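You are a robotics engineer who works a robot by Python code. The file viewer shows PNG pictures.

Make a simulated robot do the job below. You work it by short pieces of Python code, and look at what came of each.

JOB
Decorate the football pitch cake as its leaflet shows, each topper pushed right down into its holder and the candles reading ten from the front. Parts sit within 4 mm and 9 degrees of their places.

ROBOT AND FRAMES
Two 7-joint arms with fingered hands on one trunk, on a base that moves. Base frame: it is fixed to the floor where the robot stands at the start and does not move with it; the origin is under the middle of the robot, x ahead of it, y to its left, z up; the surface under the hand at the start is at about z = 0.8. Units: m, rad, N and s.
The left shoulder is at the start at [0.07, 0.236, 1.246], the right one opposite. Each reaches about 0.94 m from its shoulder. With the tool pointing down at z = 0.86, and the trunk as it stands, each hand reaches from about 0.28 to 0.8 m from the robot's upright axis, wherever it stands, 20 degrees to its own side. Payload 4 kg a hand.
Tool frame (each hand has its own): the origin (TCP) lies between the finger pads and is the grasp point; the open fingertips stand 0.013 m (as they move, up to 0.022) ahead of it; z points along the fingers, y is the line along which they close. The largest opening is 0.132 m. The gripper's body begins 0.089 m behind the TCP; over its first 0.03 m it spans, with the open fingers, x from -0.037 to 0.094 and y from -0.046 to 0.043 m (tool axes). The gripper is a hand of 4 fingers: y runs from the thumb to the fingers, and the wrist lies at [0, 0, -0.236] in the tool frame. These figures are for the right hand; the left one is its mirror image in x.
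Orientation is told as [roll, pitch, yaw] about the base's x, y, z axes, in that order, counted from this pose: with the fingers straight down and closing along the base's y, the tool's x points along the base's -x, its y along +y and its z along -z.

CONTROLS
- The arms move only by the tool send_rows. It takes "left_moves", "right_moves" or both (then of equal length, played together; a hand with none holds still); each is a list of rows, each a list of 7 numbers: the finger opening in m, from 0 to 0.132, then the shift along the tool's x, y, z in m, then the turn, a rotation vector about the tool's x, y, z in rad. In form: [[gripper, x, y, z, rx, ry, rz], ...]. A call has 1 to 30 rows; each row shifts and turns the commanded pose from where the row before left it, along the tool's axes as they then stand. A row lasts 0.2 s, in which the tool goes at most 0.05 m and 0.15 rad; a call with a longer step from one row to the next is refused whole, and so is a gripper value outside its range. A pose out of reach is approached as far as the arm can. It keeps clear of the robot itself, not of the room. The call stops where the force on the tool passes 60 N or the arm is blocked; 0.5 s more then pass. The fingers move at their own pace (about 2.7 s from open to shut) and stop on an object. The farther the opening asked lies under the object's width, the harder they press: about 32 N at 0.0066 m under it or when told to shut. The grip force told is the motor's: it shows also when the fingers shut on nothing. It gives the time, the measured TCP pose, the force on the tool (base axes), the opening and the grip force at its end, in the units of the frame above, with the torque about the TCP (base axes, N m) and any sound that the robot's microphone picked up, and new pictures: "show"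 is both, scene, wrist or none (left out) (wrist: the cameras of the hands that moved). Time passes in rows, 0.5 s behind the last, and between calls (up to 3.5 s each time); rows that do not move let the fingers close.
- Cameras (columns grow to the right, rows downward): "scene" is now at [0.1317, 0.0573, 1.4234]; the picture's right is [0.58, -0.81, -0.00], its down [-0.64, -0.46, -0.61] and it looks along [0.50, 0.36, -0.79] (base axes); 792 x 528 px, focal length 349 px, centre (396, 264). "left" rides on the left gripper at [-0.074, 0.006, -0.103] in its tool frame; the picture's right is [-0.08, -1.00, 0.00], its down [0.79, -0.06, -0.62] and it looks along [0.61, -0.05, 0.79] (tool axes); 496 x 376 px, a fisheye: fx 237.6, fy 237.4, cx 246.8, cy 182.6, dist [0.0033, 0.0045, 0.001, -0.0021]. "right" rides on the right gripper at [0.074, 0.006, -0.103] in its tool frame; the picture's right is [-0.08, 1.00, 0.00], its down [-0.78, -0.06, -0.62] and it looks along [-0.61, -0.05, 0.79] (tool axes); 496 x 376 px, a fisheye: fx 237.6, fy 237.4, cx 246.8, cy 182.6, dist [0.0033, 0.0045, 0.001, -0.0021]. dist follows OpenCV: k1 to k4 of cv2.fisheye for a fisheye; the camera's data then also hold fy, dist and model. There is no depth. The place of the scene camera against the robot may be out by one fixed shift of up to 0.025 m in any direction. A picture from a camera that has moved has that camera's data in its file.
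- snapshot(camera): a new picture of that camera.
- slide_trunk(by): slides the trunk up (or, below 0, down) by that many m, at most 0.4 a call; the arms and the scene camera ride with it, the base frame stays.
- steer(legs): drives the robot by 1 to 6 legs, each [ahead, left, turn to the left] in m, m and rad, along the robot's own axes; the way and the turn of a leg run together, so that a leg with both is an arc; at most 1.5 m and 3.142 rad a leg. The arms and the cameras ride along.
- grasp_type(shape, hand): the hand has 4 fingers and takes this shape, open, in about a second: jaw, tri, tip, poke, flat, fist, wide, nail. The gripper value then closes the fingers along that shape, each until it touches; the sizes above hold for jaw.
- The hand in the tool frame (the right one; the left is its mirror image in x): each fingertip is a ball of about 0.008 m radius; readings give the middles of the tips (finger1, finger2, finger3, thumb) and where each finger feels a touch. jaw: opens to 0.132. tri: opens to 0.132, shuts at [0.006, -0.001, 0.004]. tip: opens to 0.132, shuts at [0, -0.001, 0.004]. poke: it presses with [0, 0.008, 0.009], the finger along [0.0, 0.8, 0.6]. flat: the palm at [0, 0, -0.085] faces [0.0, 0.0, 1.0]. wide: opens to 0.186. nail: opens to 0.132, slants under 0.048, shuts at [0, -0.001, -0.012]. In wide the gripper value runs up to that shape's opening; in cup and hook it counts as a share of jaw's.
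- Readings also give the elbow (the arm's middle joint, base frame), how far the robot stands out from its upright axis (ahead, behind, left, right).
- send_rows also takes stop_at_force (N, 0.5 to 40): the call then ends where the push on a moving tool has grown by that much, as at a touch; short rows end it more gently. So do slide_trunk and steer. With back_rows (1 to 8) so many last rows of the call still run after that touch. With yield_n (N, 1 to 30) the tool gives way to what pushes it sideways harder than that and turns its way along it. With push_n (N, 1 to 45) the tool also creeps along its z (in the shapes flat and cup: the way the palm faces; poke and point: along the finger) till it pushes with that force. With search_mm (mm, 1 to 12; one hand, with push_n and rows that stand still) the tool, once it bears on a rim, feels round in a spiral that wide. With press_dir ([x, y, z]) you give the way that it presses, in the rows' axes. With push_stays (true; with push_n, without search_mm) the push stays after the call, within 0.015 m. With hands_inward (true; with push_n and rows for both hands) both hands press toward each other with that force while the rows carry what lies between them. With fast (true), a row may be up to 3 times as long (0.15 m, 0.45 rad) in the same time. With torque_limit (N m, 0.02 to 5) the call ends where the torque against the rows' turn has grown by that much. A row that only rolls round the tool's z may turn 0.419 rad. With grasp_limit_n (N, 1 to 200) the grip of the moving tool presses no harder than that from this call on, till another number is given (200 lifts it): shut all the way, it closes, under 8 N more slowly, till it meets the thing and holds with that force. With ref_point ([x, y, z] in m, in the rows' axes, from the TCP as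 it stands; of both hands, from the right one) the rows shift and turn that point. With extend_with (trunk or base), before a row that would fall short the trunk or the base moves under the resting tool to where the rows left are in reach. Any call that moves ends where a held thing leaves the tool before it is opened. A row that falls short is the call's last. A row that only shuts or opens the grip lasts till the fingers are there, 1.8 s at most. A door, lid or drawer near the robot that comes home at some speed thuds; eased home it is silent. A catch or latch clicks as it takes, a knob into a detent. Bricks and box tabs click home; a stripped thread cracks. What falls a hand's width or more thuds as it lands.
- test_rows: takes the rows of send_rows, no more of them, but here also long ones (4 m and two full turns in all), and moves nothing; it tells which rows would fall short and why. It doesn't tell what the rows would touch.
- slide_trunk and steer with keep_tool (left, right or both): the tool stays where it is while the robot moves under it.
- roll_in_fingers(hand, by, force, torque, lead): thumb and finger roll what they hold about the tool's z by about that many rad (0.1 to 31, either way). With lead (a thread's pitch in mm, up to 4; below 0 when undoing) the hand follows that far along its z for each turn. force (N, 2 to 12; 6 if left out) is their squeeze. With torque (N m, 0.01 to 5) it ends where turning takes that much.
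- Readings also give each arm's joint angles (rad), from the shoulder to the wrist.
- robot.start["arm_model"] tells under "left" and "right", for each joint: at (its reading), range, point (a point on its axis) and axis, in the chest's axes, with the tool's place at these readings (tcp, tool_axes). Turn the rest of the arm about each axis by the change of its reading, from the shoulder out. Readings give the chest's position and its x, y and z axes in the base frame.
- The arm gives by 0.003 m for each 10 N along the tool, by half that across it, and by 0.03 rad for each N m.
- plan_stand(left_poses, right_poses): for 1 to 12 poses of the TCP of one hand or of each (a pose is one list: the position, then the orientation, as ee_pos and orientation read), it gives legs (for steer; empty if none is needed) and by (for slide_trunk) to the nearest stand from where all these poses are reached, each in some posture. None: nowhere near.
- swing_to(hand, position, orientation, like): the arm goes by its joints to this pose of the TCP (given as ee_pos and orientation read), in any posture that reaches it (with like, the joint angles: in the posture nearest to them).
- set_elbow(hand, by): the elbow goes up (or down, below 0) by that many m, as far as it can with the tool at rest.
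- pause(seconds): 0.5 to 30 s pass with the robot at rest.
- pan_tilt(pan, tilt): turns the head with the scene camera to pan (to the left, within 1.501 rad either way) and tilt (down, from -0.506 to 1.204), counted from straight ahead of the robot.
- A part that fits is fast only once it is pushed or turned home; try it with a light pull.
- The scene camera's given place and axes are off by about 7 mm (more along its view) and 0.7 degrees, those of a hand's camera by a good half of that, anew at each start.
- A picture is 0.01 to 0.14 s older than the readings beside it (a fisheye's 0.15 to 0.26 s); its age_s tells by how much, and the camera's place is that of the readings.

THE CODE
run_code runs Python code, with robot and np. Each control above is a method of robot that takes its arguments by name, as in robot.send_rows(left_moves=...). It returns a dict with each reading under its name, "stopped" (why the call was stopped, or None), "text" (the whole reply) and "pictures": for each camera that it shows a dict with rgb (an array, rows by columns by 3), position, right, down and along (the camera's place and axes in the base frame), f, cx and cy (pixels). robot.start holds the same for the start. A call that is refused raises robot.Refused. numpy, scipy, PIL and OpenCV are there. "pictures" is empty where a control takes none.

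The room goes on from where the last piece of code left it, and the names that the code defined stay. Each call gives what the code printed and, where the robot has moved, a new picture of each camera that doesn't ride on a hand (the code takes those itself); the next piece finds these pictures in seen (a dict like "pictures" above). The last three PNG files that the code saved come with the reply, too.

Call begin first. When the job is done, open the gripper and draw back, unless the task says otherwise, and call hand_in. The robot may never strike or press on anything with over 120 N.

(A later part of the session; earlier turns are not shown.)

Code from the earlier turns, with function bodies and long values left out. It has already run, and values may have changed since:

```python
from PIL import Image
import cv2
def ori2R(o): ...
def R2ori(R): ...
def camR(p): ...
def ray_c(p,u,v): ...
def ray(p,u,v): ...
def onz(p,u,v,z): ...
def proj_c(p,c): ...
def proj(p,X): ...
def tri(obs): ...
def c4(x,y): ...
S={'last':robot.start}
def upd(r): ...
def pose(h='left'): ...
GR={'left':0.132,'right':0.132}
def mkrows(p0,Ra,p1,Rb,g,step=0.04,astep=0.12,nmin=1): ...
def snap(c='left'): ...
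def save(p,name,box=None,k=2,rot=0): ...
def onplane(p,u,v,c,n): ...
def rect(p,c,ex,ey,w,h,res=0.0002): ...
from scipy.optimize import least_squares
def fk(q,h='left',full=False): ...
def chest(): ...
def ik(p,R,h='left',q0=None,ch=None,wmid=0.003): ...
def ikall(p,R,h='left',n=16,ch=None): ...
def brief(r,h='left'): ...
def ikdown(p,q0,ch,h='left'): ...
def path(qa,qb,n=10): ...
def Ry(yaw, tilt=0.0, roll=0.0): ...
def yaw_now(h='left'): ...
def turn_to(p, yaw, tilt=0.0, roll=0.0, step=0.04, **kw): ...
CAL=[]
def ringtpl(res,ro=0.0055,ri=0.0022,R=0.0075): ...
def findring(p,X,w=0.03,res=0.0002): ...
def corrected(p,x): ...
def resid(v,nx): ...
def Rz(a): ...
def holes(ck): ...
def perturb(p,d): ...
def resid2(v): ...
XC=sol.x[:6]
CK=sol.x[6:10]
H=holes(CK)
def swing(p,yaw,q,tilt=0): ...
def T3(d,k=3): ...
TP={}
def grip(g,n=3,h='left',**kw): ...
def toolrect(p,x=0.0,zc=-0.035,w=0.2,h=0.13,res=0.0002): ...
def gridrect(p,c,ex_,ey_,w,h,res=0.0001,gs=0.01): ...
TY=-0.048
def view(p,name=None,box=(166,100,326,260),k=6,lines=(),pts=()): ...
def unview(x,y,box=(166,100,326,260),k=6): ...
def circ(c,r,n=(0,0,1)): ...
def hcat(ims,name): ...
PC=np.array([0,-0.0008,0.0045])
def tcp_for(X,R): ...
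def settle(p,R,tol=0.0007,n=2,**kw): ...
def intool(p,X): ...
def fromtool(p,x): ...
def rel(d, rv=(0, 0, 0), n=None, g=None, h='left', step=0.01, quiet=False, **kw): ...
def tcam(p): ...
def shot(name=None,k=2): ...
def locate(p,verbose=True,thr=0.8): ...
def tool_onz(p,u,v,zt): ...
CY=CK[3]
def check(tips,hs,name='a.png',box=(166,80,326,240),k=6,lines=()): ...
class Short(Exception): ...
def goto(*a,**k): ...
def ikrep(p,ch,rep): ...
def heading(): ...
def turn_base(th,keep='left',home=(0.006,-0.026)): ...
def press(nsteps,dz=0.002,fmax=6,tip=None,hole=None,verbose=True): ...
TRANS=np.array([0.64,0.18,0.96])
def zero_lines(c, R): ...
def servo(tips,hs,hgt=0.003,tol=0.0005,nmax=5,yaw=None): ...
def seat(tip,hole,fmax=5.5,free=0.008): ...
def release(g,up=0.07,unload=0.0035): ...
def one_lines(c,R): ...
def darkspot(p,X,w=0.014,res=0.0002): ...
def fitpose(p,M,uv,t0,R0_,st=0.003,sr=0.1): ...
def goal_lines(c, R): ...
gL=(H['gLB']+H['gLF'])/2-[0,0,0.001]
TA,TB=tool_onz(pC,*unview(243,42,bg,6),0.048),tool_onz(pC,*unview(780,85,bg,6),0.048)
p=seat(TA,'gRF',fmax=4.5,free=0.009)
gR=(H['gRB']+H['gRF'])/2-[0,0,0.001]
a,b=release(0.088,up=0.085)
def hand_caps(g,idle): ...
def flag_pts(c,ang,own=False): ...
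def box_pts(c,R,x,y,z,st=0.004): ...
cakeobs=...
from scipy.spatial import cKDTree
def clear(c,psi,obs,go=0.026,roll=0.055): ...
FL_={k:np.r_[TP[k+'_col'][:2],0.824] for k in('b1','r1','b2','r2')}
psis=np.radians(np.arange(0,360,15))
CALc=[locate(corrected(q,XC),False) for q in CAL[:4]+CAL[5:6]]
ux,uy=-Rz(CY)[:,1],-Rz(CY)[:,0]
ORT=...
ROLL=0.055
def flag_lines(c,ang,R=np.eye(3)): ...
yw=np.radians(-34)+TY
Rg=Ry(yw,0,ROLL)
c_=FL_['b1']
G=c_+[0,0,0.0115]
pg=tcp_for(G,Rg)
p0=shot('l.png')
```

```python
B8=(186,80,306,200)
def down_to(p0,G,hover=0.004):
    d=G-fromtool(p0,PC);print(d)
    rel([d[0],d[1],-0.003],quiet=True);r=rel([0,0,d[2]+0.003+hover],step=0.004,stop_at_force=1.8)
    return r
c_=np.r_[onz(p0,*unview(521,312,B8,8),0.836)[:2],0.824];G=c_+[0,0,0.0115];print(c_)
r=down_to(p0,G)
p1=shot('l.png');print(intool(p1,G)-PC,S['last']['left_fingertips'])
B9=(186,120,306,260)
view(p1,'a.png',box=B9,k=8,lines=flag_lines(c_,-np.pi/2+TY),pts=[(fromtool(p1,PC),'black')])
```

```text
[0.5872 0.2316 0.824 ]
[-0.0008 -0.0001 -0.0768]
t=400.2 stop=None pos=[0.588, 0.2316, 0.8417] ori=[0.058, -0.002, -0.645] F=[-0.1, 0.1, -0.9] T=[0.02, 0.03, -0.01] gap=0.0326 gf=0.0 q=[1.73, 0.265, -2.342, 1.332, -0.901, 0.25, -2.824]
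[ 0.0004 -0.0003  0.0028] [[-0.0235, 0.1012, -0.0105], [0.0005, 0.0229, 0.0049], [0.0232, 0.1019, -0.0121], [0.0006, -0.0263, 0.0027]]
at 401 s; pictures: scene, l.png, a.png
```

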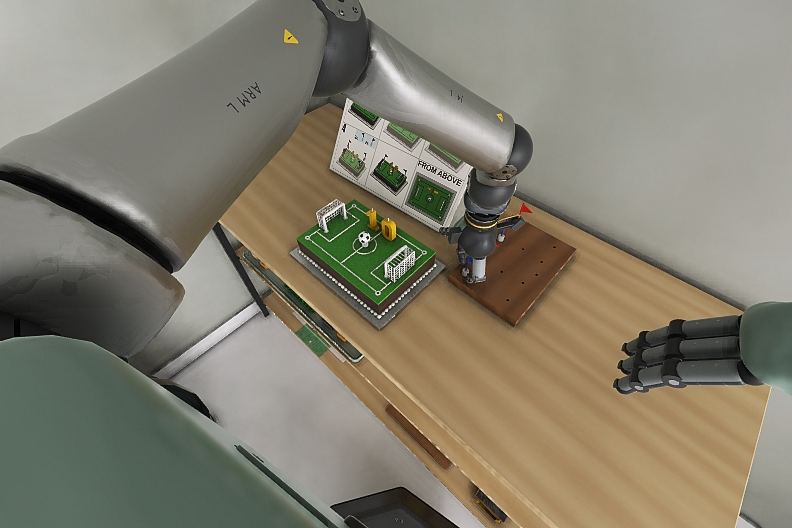

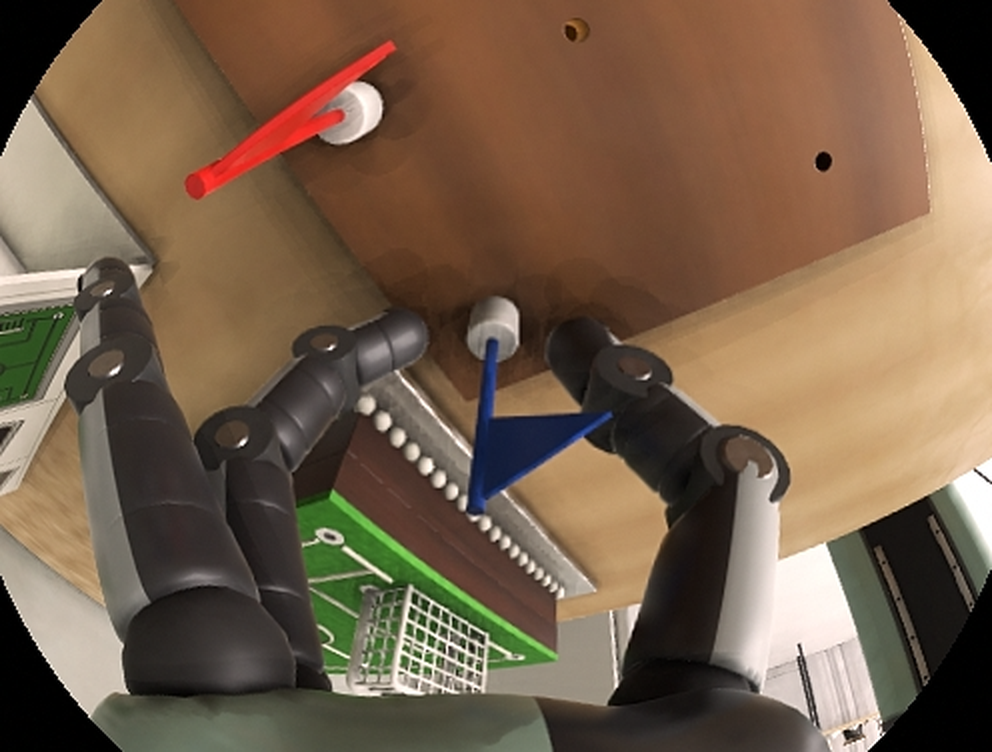

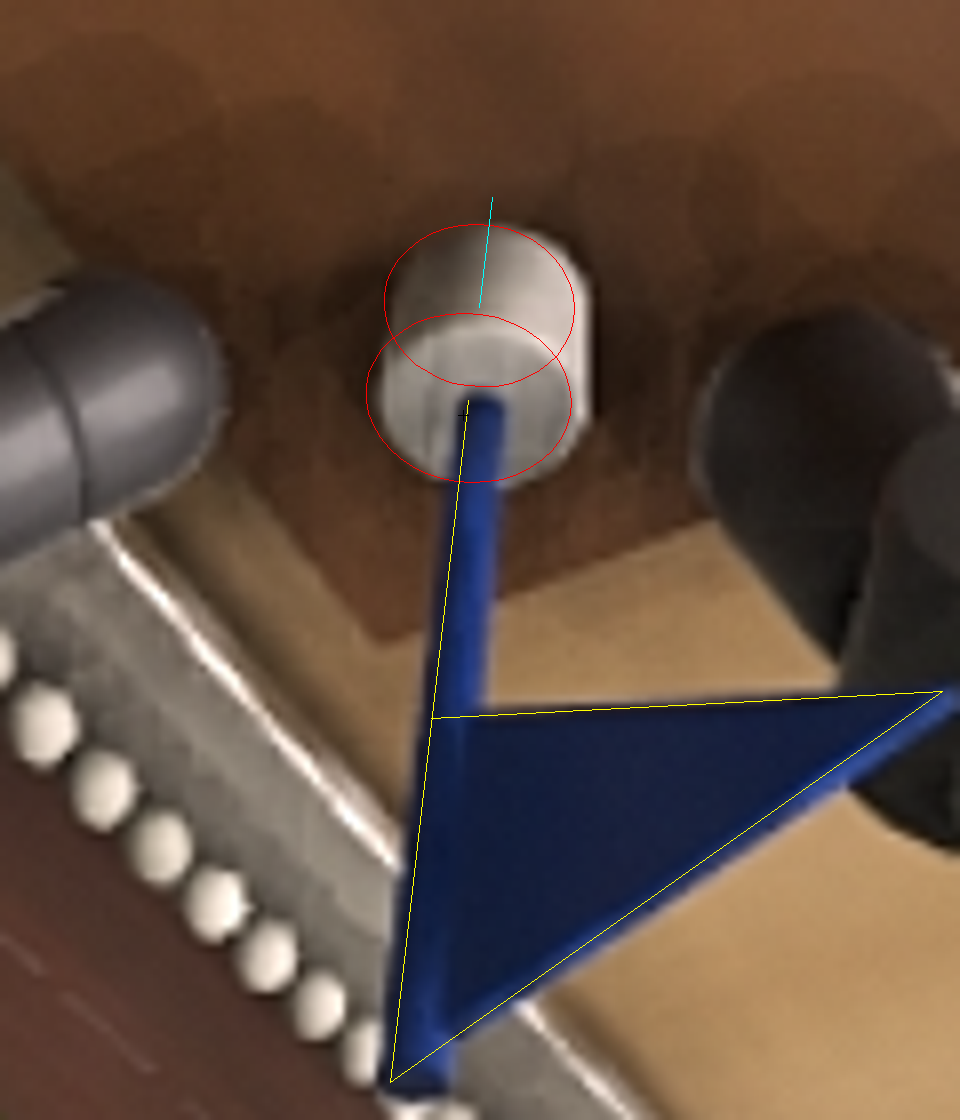

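```python
c_=np.r_[onz(p1,*unview(484,407,B9,8),0.8365)[:2],0.824];G=c_+[0,0,0.0113]
d=G-fromtool(p1,PC);print(d)
r=rel(d,step=0.001,stop_at_force=1.8)
p2=shot();print(S['last']['left_mean force'])
r=grip(0.006,n=4,grasp_limit_n=8)
pA=shot();print(S['last']['left_mean force'])
B10=(206,120,316,265)
hcat([view(tcam(q),box=B10,k=6,pts=[(PC,'red')]) for q in(p2,pA)],'a.png')
```

```text
[-0.0011 -0.0008 -0.003 ]
t=401.9 stop=None pos=[0.5867, 0.2308, 0.8399] ori=[0.058, -0.002, -0.644] F=[-0.3, -0.4, 0.4] T=[-0.02, 0.02, 0.01] gap=0.0326 gf=0.0 q=[1.726, 0.267, -2.342, 1.337, -0.899, 0.243, -2.82]
[-0.14, -0.26, -0.02]
gap 0.0119 gf 7.6 F [0.0, -0.2, 0.3] T [0.02, 0.01, 0.03] tips [[-0.0233, 0.0861, 0.0007], [-0.0003, 0.0119, 0.0037], [0.0227, 0.0805, 0.0021], [0.0006, -0.0153, 0.0029]] {'left_touch': [None, [-0.0004, 0.0064, 0.0035], None, [0.0006, -0.0066, 0.0045]]} None
[-0.26, 0.13, -0.3]
at 405 s; pictures: scene, a.png
```

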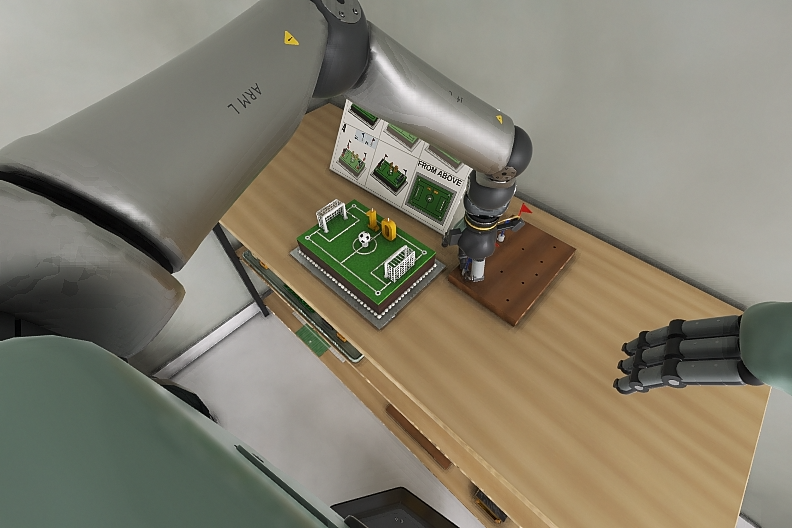

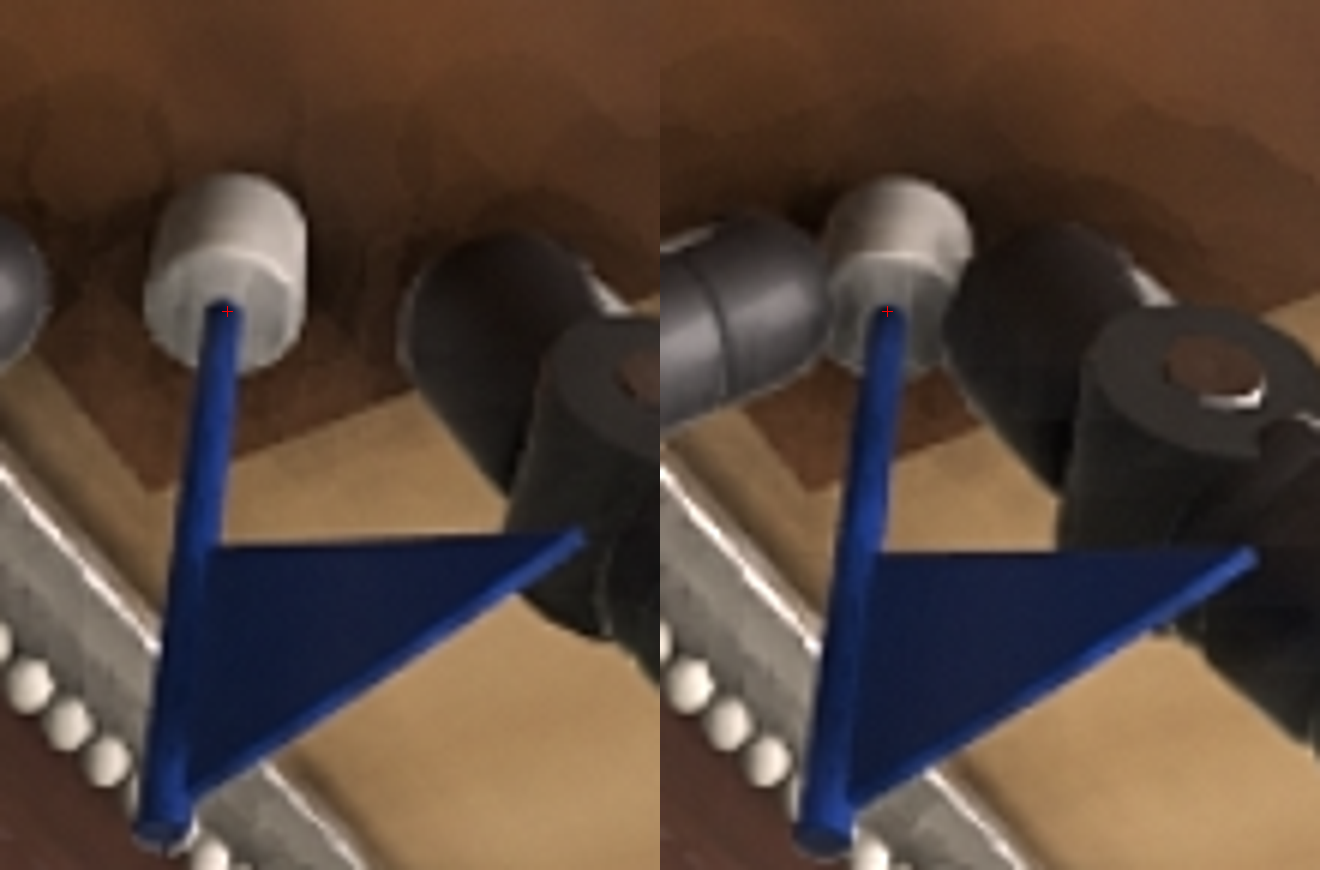

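```python
r=rel([0,0,0.012],step=0.002,stop_at_force=4);pB=shot()
r=rel([0,0,0.02],step=0.003,stop_at_force=4);pC=shot()
hcat([view(tcam(q),box=B10,k=6,pts=[(PC,'red')]) for q in(pB,pC)],'a.png')
```

```text
t=406.9 stop=None pos=[0.5872, 0.2308, 0.852] ori=[0.059, -0.004, -0.644] F=[-1.3, 0.0, -0.4] T=[0.0, 0.0, -0.02] gap=0.0119 gf=8.0 q=[1.749, 0.274, -2.335, 1.358, -0.913, 0.25, -2.815]
    left_touch : [None, [0.0001, 0.0065, 0.0047], None, [-0.001, -0.0068, 0.0044]]
t=409.9 stop=None pos=[0.5878, 0.2309, 0.8724] ori=[0.059, -0.004, -0.644] F=[1.1, 0.3, -0.1] T=[-0.02, 0.01, 0.01] gap=0.0119 gf=7.9 q=[1.789, 0.288, -2.327, 1.388, -0.935, 0.265, -2.813]
    left_touch : [None, [0.0003, 0.0053, 0.0039], None, [0.0, -0.0071, 0.0045]]
at 411 s; pictures: scene, a.png
```

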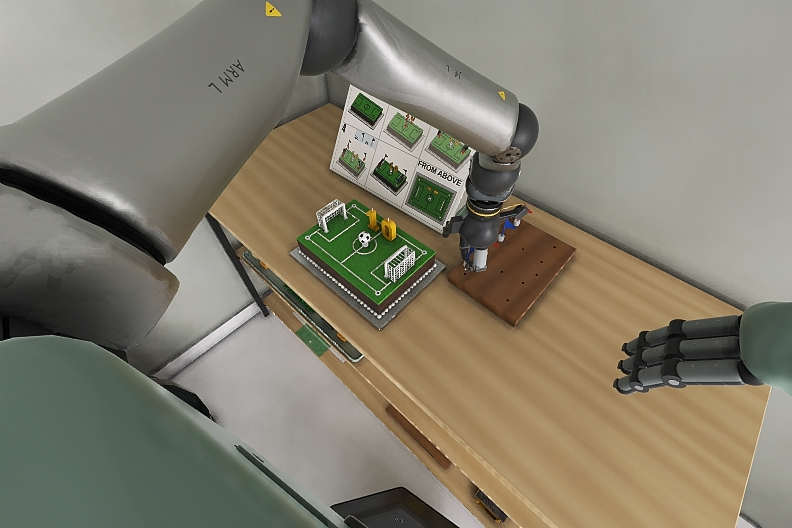

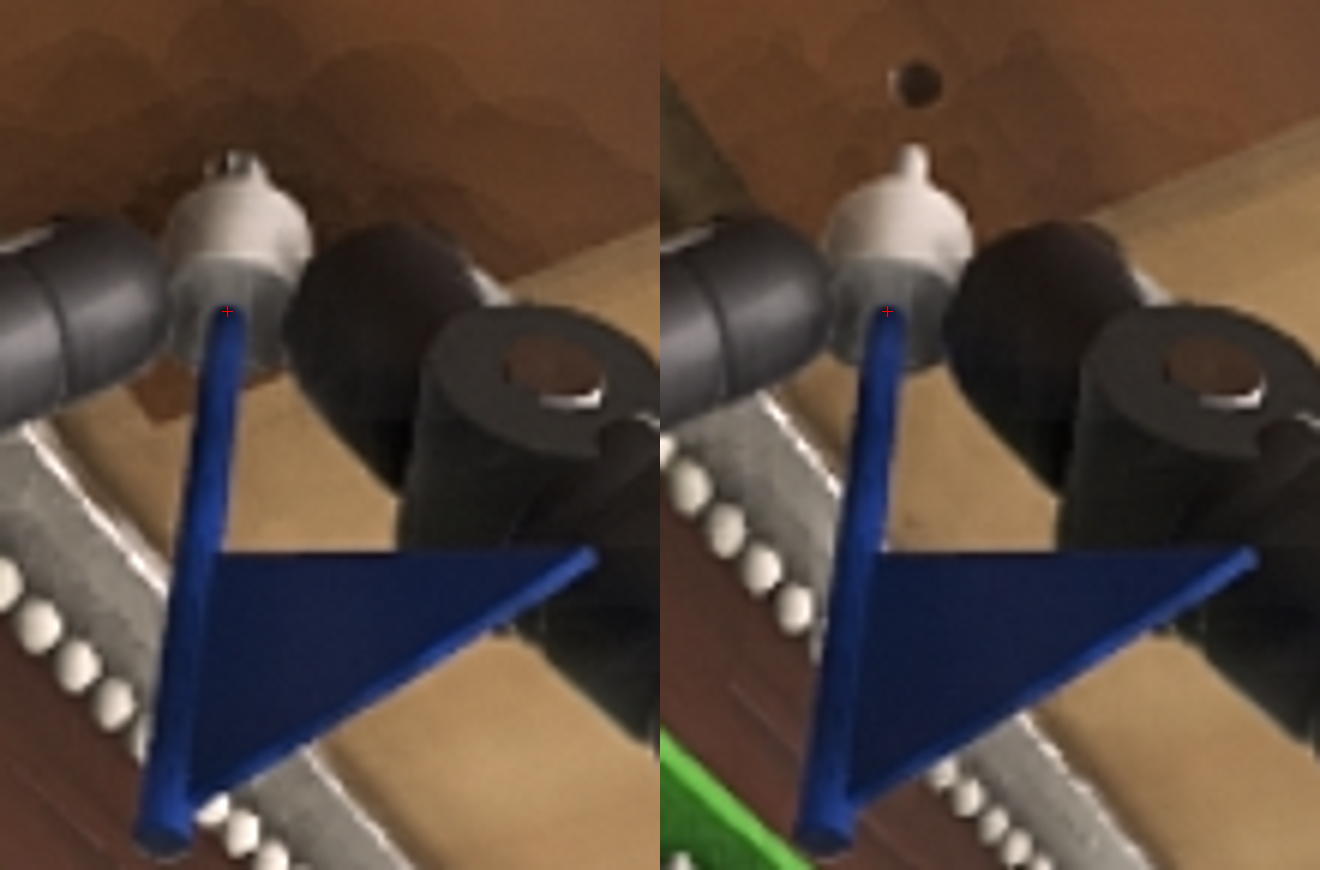

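```python
FEAT={}
for nm,(a_,b_) in dict(p1=(46,65.7),p2=(46,-65.7),p3=(-46,65.7),p4=(-46,-65.7),t1=(46,112),t2=(46,-112),t3=(-46,112),t4=(-46,-112),h1=(72,0),h2=(-72,0)).items():
    FEAT[nm]=(CK[:3]+Rz(CY)@np.array([a_,b_,0])*0.001,int(round((0.13-b_*0.001)/0.0002)),int(round((0.09-a_*0.001)/0.0002)))
    X,i,j=FEAT[nm];FEAT[nm]=(CK[:3]+(i*0.0002-0.13)*ux+(j*0.0002-0.09)*uy,ORT[j-35:j+36,i-35:i+36].copy())
def findfeat(p,X,t,w=0.022,res=0.0002):
    uv=proj(p,X)[0]
    if not(12<uv[0]<484 and 12<uv[1]<364): return None
    im=rect(p,X,ux,uy,w+1e-9,w+1e-9,res)[...,2].astype(np.float32);m=cv2.matchTemplate(im,t,cv2.TM_CCOEFF_NORMED)
    j,i=np.unravel_index(m.argmax(),m.shape)
    if not(0<i<m.shape[1]-1 and 0<j<m.shape[0]-1): return None
    n=t.shape[0]//2;Y=X+((i+n)-w/res/2)*res*ux+((j+n)-w/res/2)*res*uy
    return proj(p,Y)[0],m.max(),Y
FREE=['BL','BR','FL','FR']
def locate(p,verbose=True,thr=0.78):
    q=p
    for it,w in enumerate((0.026,0.020)):
        obs=[]
        for n_ in FREE:
            f=findring(q,H[n_],w=w)
            if f is not None and f[1]>thr: obs.append((n_,H[n_],f[0],0.12))
        for n_,(X,t) in FEAT.items():
            f=findfeat(q,X,t,w=w)
            if f is not None and f[1]>0.88: obs.append((n_,X,f[0],0.35))
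        if len(obs)<1: print('no landmarks'); return p
        fun=lambda d:np.concatenate([(proj(perturb(p,d),X)[0]-uv)/sg for _,X,uv,sg in obs]+[d/np.r_[0.0015,0.0015,0.0007,[0.002]*3]])
        s_=least_squares(fun,np.zeros(6),x_scale=0.001,loss='soft_l1',f_scale=2);q=perturb(p,s_.x)
    if verbose: print('marks',[o[0] for o in obs],'d(mm,mrad)',(s_.x*1000).round(1),'rms',round(np.sqrt(np.mean(s_.fun[:-6]**2)),2))
    return q
cf=np.r_[onz(p2,*unview(224,311,B10,6),0.8365)[:2],0.824];Rf=Rz(-np.pi/2+TY)
print('pole top',(onplane(p2,*unview(162,828,B10,6),cf,np.r_[ray(p2,245,200)[:2],0])-cf)@Rf,'tip',(onplane(p2,*unview(578,537,B10,6),cf,Rf[:,1])-cf)@Rf)
MF=np.array([[0,0,-0.017],[0,0,0.0125],[0,0,0.0675],[0.0285,0,0.0545]])
tA,RA=intool(p2,cf),p2['tR'].T@Rf;print(tA)
tO,RO=fitpose(pC,MF,[unview(*u,B10,6) for u in[(254,157),(228,315),(164,836),(588,558)]],tA,RA,st=np.array([0.002,0.002,0.0005]))
TIP=tO+RO@MF[0];print(tO,TIP,tool_onz(pC,*unview(254,157,B10,6),TIP[2]))
Rg=Rz(CY+np.pi/2)@RO.T;print(R2ori(Rg))
```

```text
pole top [ 0.0001 -0.      0.0671] tip [ 0.0281 -0.      0.0545]
[-0.0003 -0.0012  0.0166]
fit d [ 0.0008 -0.0008  0.0005  0.009  -0.0095  0.0399] rms px 0.25364605066941204
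[ 0.0005 -0.0019  0.0172] [ 0.0004 -0.0031  0.0341] [ 0.0005 -0.0033  0.0341]
[0.0683 0.0058 2.5514]
at 411 s; pictures: none, as the robot has not moved
```

```python
def carry_flag(hn,Rg,via):
    o=R2ori(Rg);yw=o[2]%(2*np.pi)
    if yw>5.5: yw-=2*np.pi
    turn_to(via,yw,-o[1],o[0],step=0.03)
    t=H[hn]-Rg@TIP
    goto([t[0],t[1],via[2]],Rg,step=0.03)
    goto(t+[0,0,0.055],Rg,step=0.015)
    r=goto(t+[0,0,0.014],Rg,step=0.004,stop_at_force=2)
    LN=[(np.array(L),c_) for L,c_ in flag_lines(tO,0,RO)]
    p,D=check([TIP],[hn],box=(176,90,316,270),k=6,lines=LN);return p,LN
rel([0,0,0.09],step=0.015)
p,LN=carry_flag('BR',Rg,[0.57,0.27,0.965])
```

```text
t=412.2 stop=None pos=[0.5865, 0.2314, 0.9623] ori=[0.059, -0.002, -0.646] F=[0.4, -0.6, 0.3] T=[0.0, 0.0, -0.01] gap=0.0119 gf=8.2 q=[1.96, 0.325, -2.279, 1.473, -1.044, 0.361, -2.81]
    left_touch : [None, [0.0001, 0.0066, 0.0039], None, [-0.0003, -0.0066, 0.0043]]
t=418.9 stop=None pos=[0.5687, 0.2678, 0.9649] ori=[0.064, 0.006, 2.548] F=[-0.2, -0.1, 0.1] T=[-0.03, -0.02, -0.02] gap=0.0119 gf=8.3 q=[1.801, 0.524, -1.988, 1.403, -1.288, 0.305, 0.133]
    left_touch : [None, [-0.0004, 0.0056, 0.0037], None, [0.0004, -0.0069, 0.004]]
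t=419.9 stop=None pos=[0.555, 0.3226, 0.9656] ori=[0.066, 0.005, 2.553] F=[-0.6, 0.1, -0.6] T=[0.0, -0.01, 0.01] gap=0.0118 gf=8.0 q=[1.815, 0.634, -2.011, 1.422, -1.297, 0.3, 0.044]
    left_touch : [None, [-0.0002, 0.0057, 0.0051], None, [-0.0001, -0.0075, 0.0042]]
t=420.8 stop=None pos=[0.5567, 0.3199, 0.9453] ori=[0.066, 0.005, 2.553] F=[0.4, 0.4, -0.3] T=[0.0, 0.0, 0.02] gap=0.0118 gf=7.9 q=[1.777, 0.623, -2.014, 1.405, -1.269, 0.279, 0.042]
    left_touch : [None, [0.0001, 0.0057, 0.004], None, [-0.0006, -0.0074, 0.004]]
t=423.5 stop=None pos=[0.5556, 0.3212, 0.9047] ori=[0.076, 0.002, 2.543] F=[0.0, 0.1, -0.1] T=[0.03, -0.01, 0.0] gap=0.0118 gf=7.8 q=[1.731, 0.606, -2.066, 1.379, -1.189, 0.278, 0.035]
    left_touch : [None, [0.0001, 0.0055, 0.0052], None, [-0.0003, -0.0064, 0.004]]
marks ['BR', 'p2'] d(mm,mrad) [-0.3  0.5 -0.8  0.   0.   0.4] rms 0.53
BR hole - tip (mm) [  0.33  -1.43 -13.78]
ori [0.0743 0.004  2.5451]
at 424 s; pictures: scene, l.png, a.png
```

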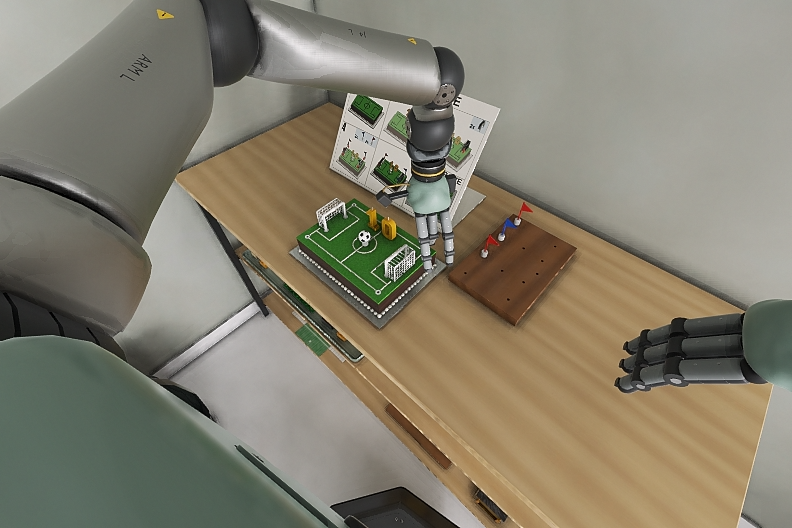

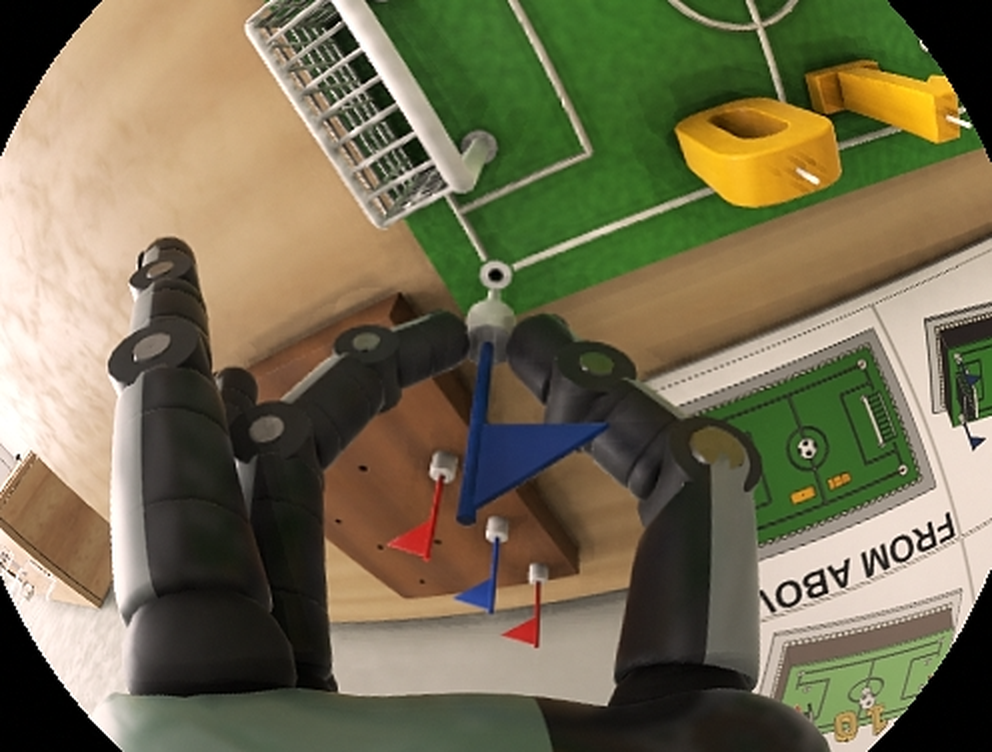

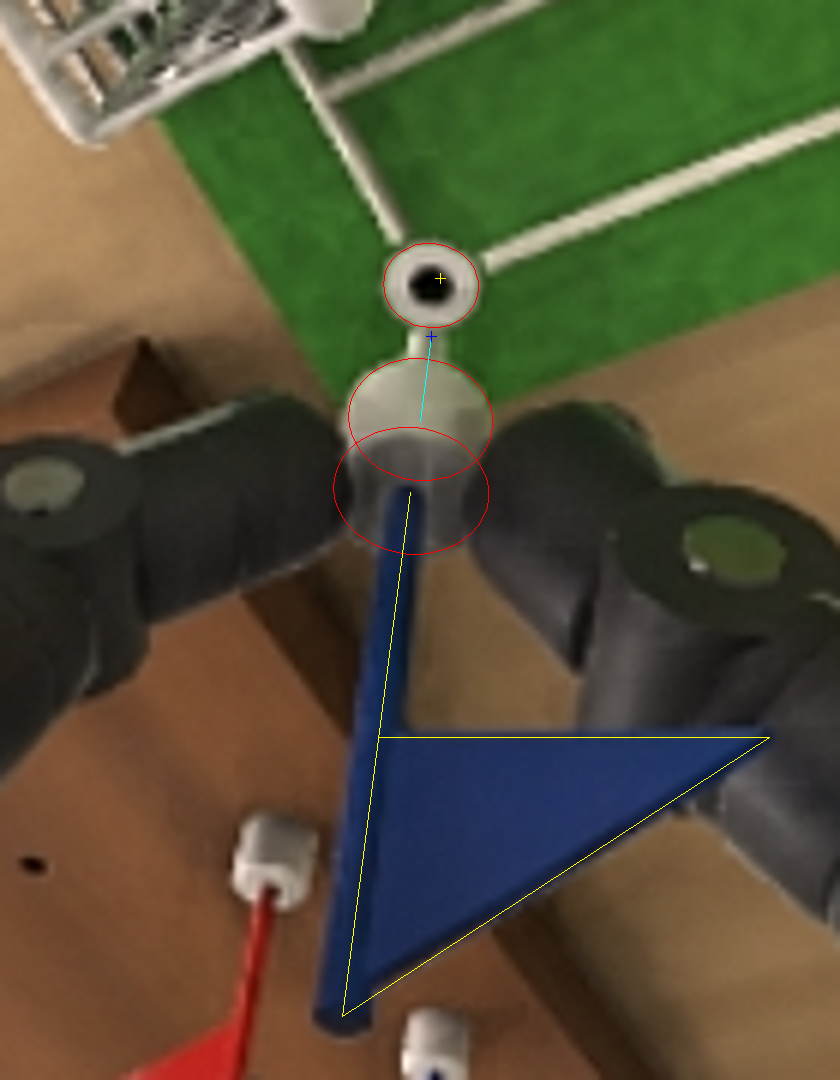

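```python
p=servo([TIP],['BR'],hgt=0.007)
r=rel([0,0,-0.013],step=0.0015,stop_at_force=2)
p,D=check([TIP],['BR'],box=(176,90,316,270),k=6,lines=LN);print(S['last']['left_mean force'])
```

```text
servo [ 0.34 -1.41 -6.79] 0
servo [ 0.2   0.5  -0.36] 0
servo [-0.41 -0.38  0.74] 0
servo [-0.06  0.54 -0.12] 0
servo [ 0.26 -0.22 -0.3 ] 0
t=432.2 stop=None pos=[0.5554, 0.3211, 0.8844] ori=[0.076, 0.002, 2.543] F=[0.4, 0.0, 0.3] T=[-0.05, -0.03, 0.02] gap=0.0118 gf=7.9 q=[1.693, 0.599, -2.07, 1.358, -1.162, 0.26, 0.028]
    left_touch : [None, [-0.0004, 0.0057, 0.0041], None, [0.0002, -0.0074, 0.0034]]
marks ['p2'] d(mm,mrad) [-0.4 -0.8 -0.  -0.   0.   0.1] rms 0.05
BR hole - tip (mm) [ 0.36 -0.55  5.53]
ori [0.0752 0.0016 2.5442]
[-0.07, -0.03, 0.14]
at 433 s; pictures: scene, l.png, a.png
```

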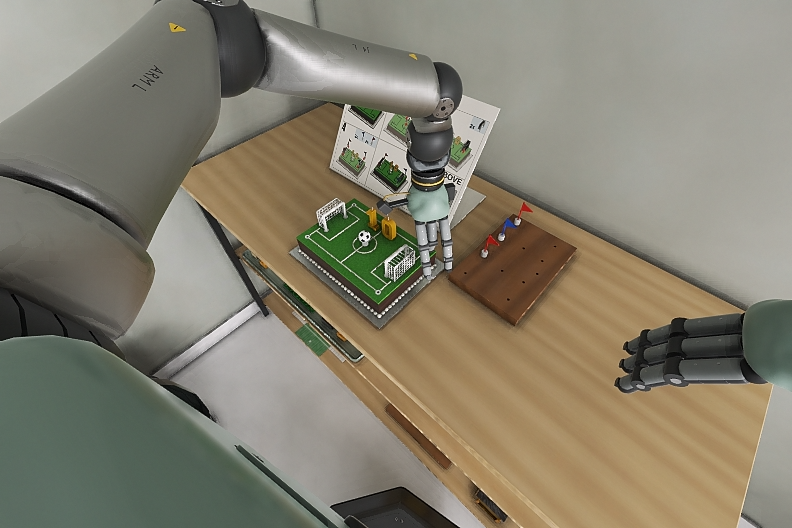

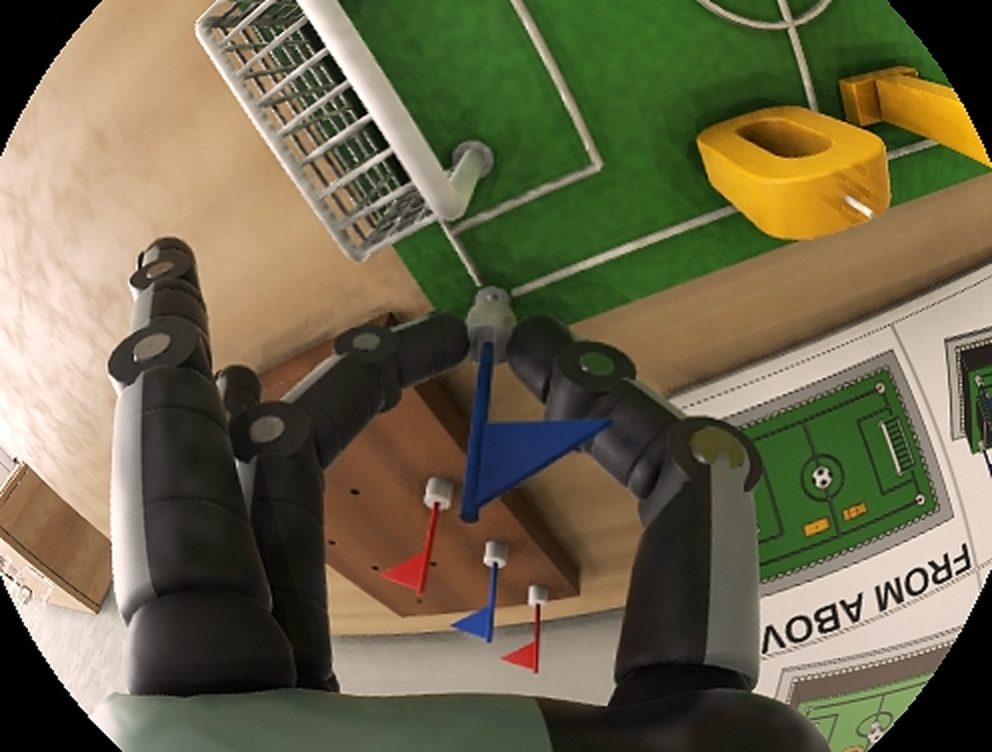

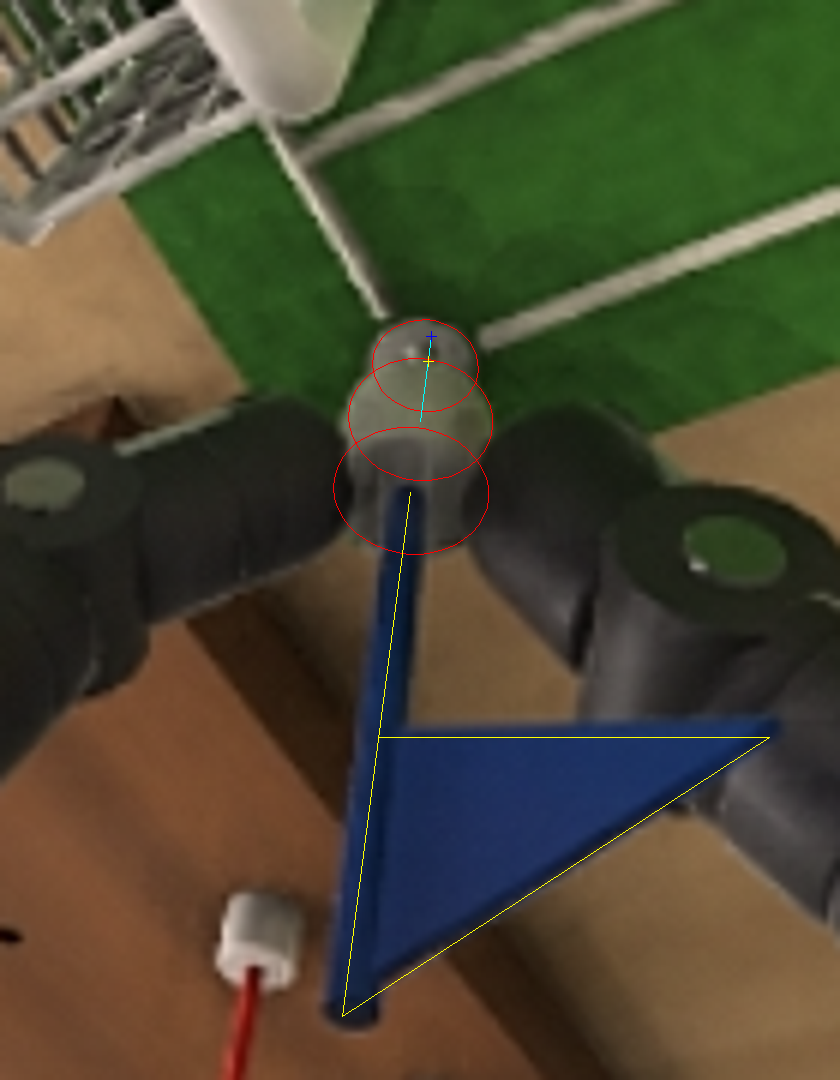

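```python
p=seat(TIP,'BR',fmax=3,free=0.009)
view(p,'a.png',box=(176,90,316,270),k=6,lines=flag_lines(H['BR']-[0,0,0.001],CY+np.pi/2));print(S['last']['left_touch'])
```

```text
stop None
0 z 0.8739 F [ 0.   -0.08 -0.22] hole-tip [-0.2 -0.2 15.4] stop None {} [[0.0007, 0.0058, 0.004], [0.0001, -0.0073, 0.0034]]
1 z 0.8731 F [-0.25 -0.76 -0.02] hole-tip [-0.  -0.3 17.4] stop None {} [[0.0002, 0.0066, 0.0041], [0.0008, -0.0068, 0.0026]]
2 z 0.8717 F [-0.19  0.3  -0.31] hole-tip [-0.1  0.2 18.3] stop None {} [[0.0, 0.006, 0.0041], [0.0005, -0.0083, 0.0044]]
3 z 0.8712 F [ 0.2  -0.89  1.75] hole-tip [-0.2 -0.1 18.8] stop None {} [[-0.0002, 0.0065, 0.0036], [0.0008, -0.0089, 0.0052]]
4 z 0.8701 F [-0.01 -0.51  3.92] hole-tip [-0.7 -0.3 20.3] stop None {} [[0.0006, 0.006, 0.0037], [0.0001, -0.0096, 0.0073]]
[None, [0.0006, 0.006, 0.0037], None, [0.0001, -0.0096, 0.0073]]
at 441 s; pictures: scene, a.png
```

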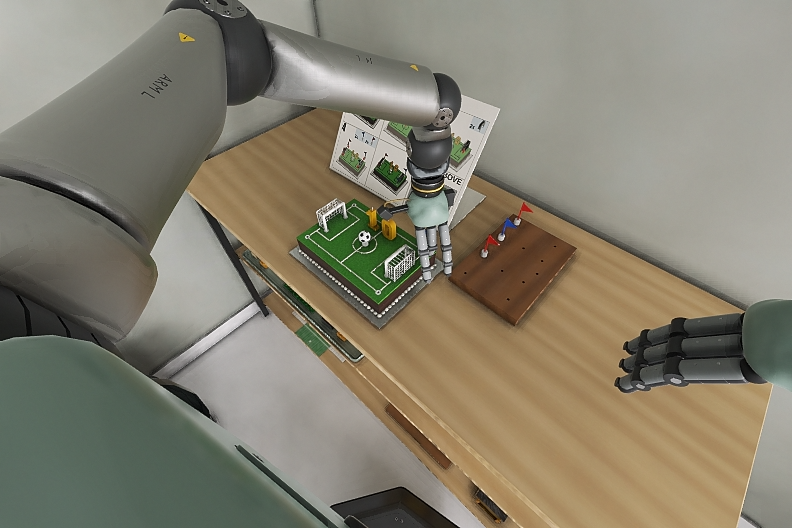

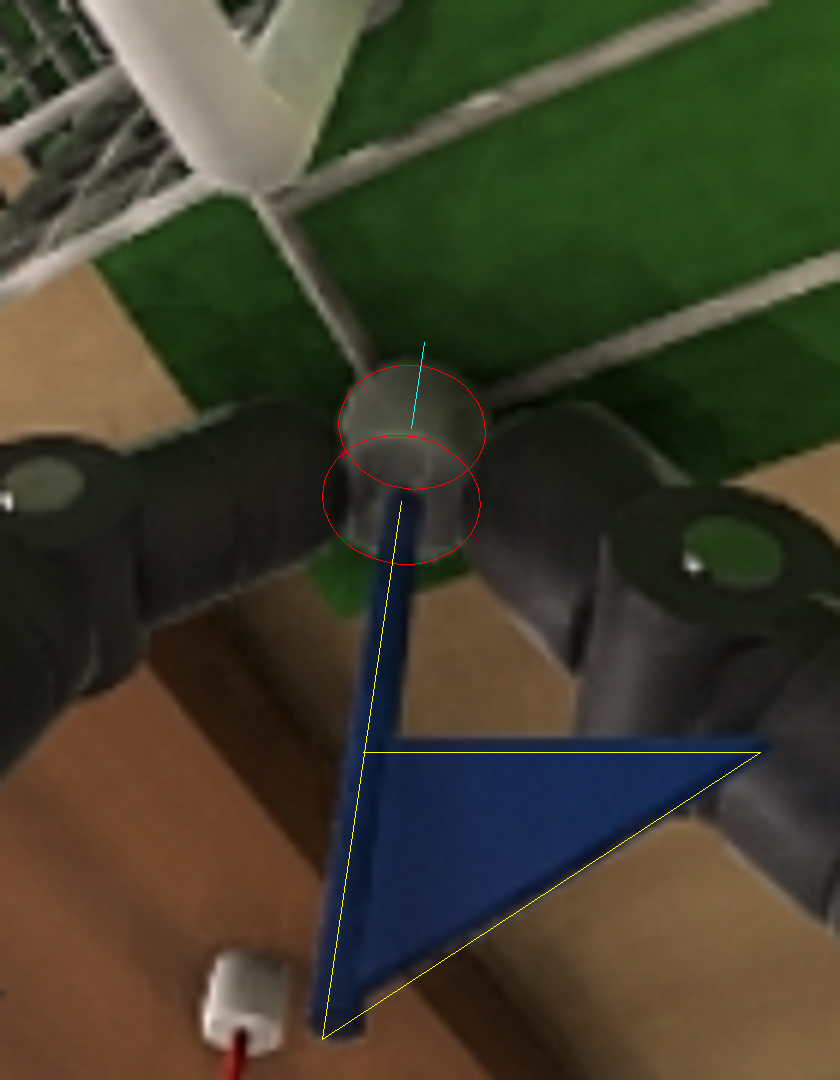

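```python
rel([0,0,0.003],n=2,quiet=True);upd(robot.pause(seconds=0.5));print(S['last']['left_mean force'],S['last']['left_touch'],S['last']['left_ee_pos'])
grip(0.032,n=4);a=locate(shot())
r=rel([0,0,0.085],step=0.004,stop_at_force=1.8);b=locate(shot('l.png'))
LF=flag_lines(H['BR']-[0,0,0.001],CY+np.pi/2)
hcat([view(a,box=(196,100,316,270),k=6,lines=LF),view(b,box=(196,50,316,220),k=6,lines=LF)],'a.png')
```

```text
[0.02, -0.69, 0.21] [None, [0.0002, 0.0063, 0.0043], None, [-0.0001, -0.0087, 0.0038]] [0.5553, 0.3208, 0.8711]
gap 0.0337 gf 0.0 F [1.3, 0.4, 2.6] T [0.1, -0.06, -0.02] tips [[-0.023, 0.1022, -0.0122], [-0.0002, 0.0234, 0.0051], [0.0234, 0.1029, -0.0126], [-0.0005, -0.0275, 0.0048]] {'left_touch': [None, None, None, [-0.0015, -0.031, 0.0149]]} None
marks ['p2'] d(mm,mrad) [-0.2 -0.4 -0.  -0.   0.   0. ] rms 0.02
t=450.1 stop=None pos=[0.5554, 0.3209, 0.9589] ori=[0.075, 0.001, 2.543] F=[0.0, 0.4, 0.0] T=[0.0, 0.04, -0.01] gap=0.0329 gf=0.0 q=[1.806, 0.625, -2.025, 1.41, -1.281, 0.309, 0.031]
marks ['BL', 'p1', 'p2', 't2'] d(mm,mrad) [-1.1 -0.5 -0.3 -0.3  0.1 -0.1] rms 0.26
at 451 s; pictures: scene, l.png, a.png
```

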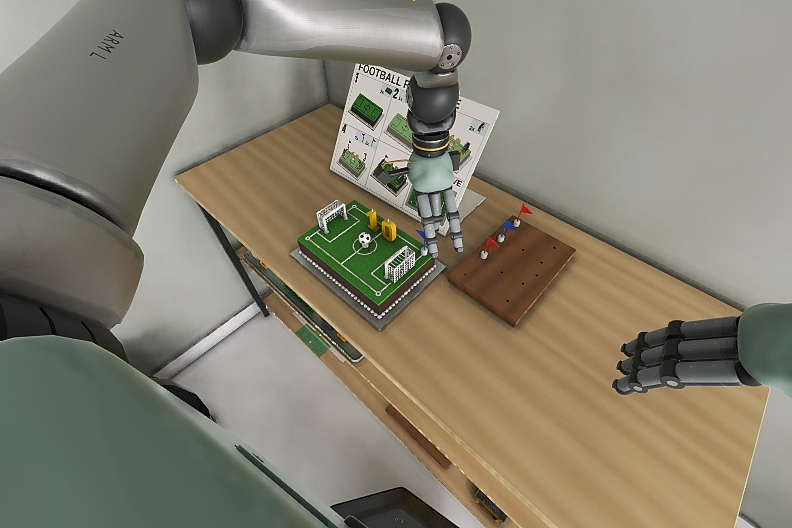

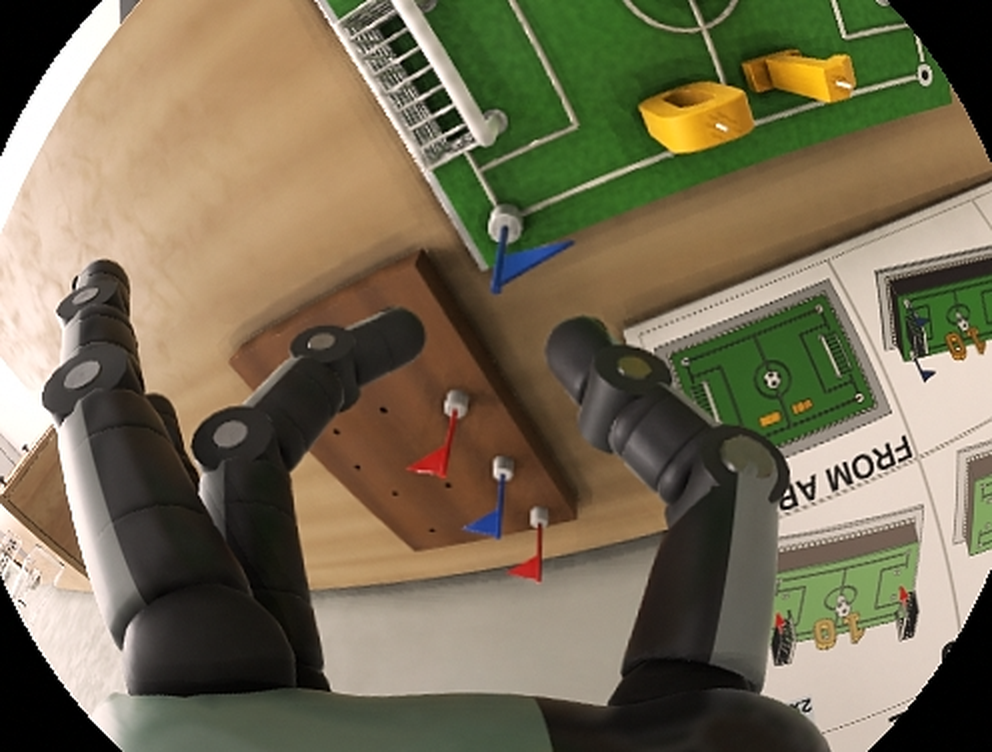

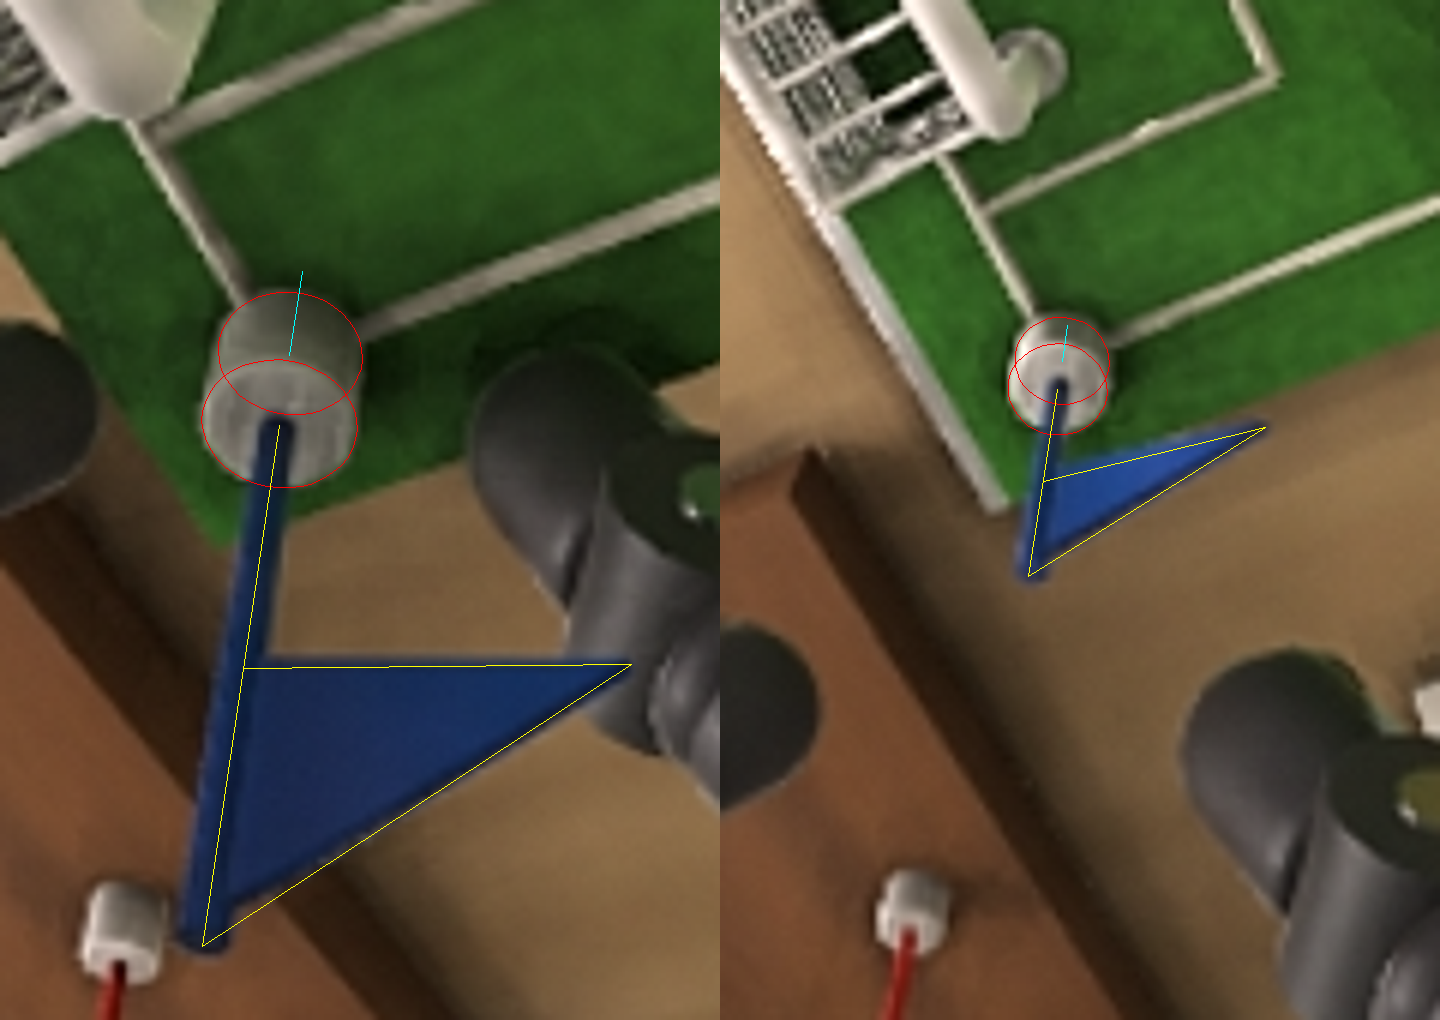

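```python
FREE.remove('BR');ROLL=-0.02
rel([0,0,0.02],step=0.01,quiet=True)
def hover_flag(k,deg):
    global c_,p0,Rg,yw
    yw=np.radians(deg)+TY;Rg=Ry(yw,0,ROLL)
    c_=FL_[k];G=c_+[0,0,0.0122];pg=tcp_for(G,Rg)
    turn_to(pg+[0,0,0.11],yw,0,ROLL,step=0.03)
    goto(pg+[0,0,0.075],Rg,step=0.015)
    p0=shot('l.png');view(p0,'a.png',box=B8,k=8,lines=flag_lines(c_,-np.pi/2+TY))
turn_to(TRANS+[0,0,0.01],np.radians(37),0,ROLL,step=0.03)
turn_base(-0.35)
hover_flag('b2',37)
```

```text
t=455.9 stop=None pos=[0.6389, 0.18, 0.9697] ori=[-0.022, 0.002, 0.64] F=[-0.2, -0.3, -0.4] T=[0.0, -0.02, 0.0] gap=0.0329 gf=0.0 q=[1.88, 0.143, -2.251, 1.14, -1.075, 0.536, -1.618]
t=460.5 stop=None pos=[0.6392, 0.1792, 0.9684] ori=[-0.021, -0.002, 0.636] F=[-0.3, 0.8, -1.1] T=[0.02, 0.03, -0.01] gap=0.0329 gf=0.1 q=[2.101, 0.998, -2.339, 1.702, -1.204, 0.232, -1.511]
[0.003, -0.0239, -0.347]
t=461.8 stop=None pos=[0.7279, 0.2242, 0.9507] ori=[-0.019, 0.008, 0.599] F=[-0.1, 1.0, -0.4] T=[-0.04, 0.0, 0.03] gap=0.0329 gf=0.0 q=[1.908, 0.876, -2.281, 1.21, -1.201, 0.367, -1.862]
t=463.5 stop=None pos=[0.7277, 0.2246, 0.9166] ori=[-0.027, -0.001, 0.599] F=[-0.3, -0.4, -0.8] T=[0.01, 0.0, 0.03] gap=0.0329 gf=0.0 q=[1.815, 0.888, -2.211, 1.197, -1.175, 0.307, -1.866]
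at 464 s; pictures: scene, l.png, a.png
```

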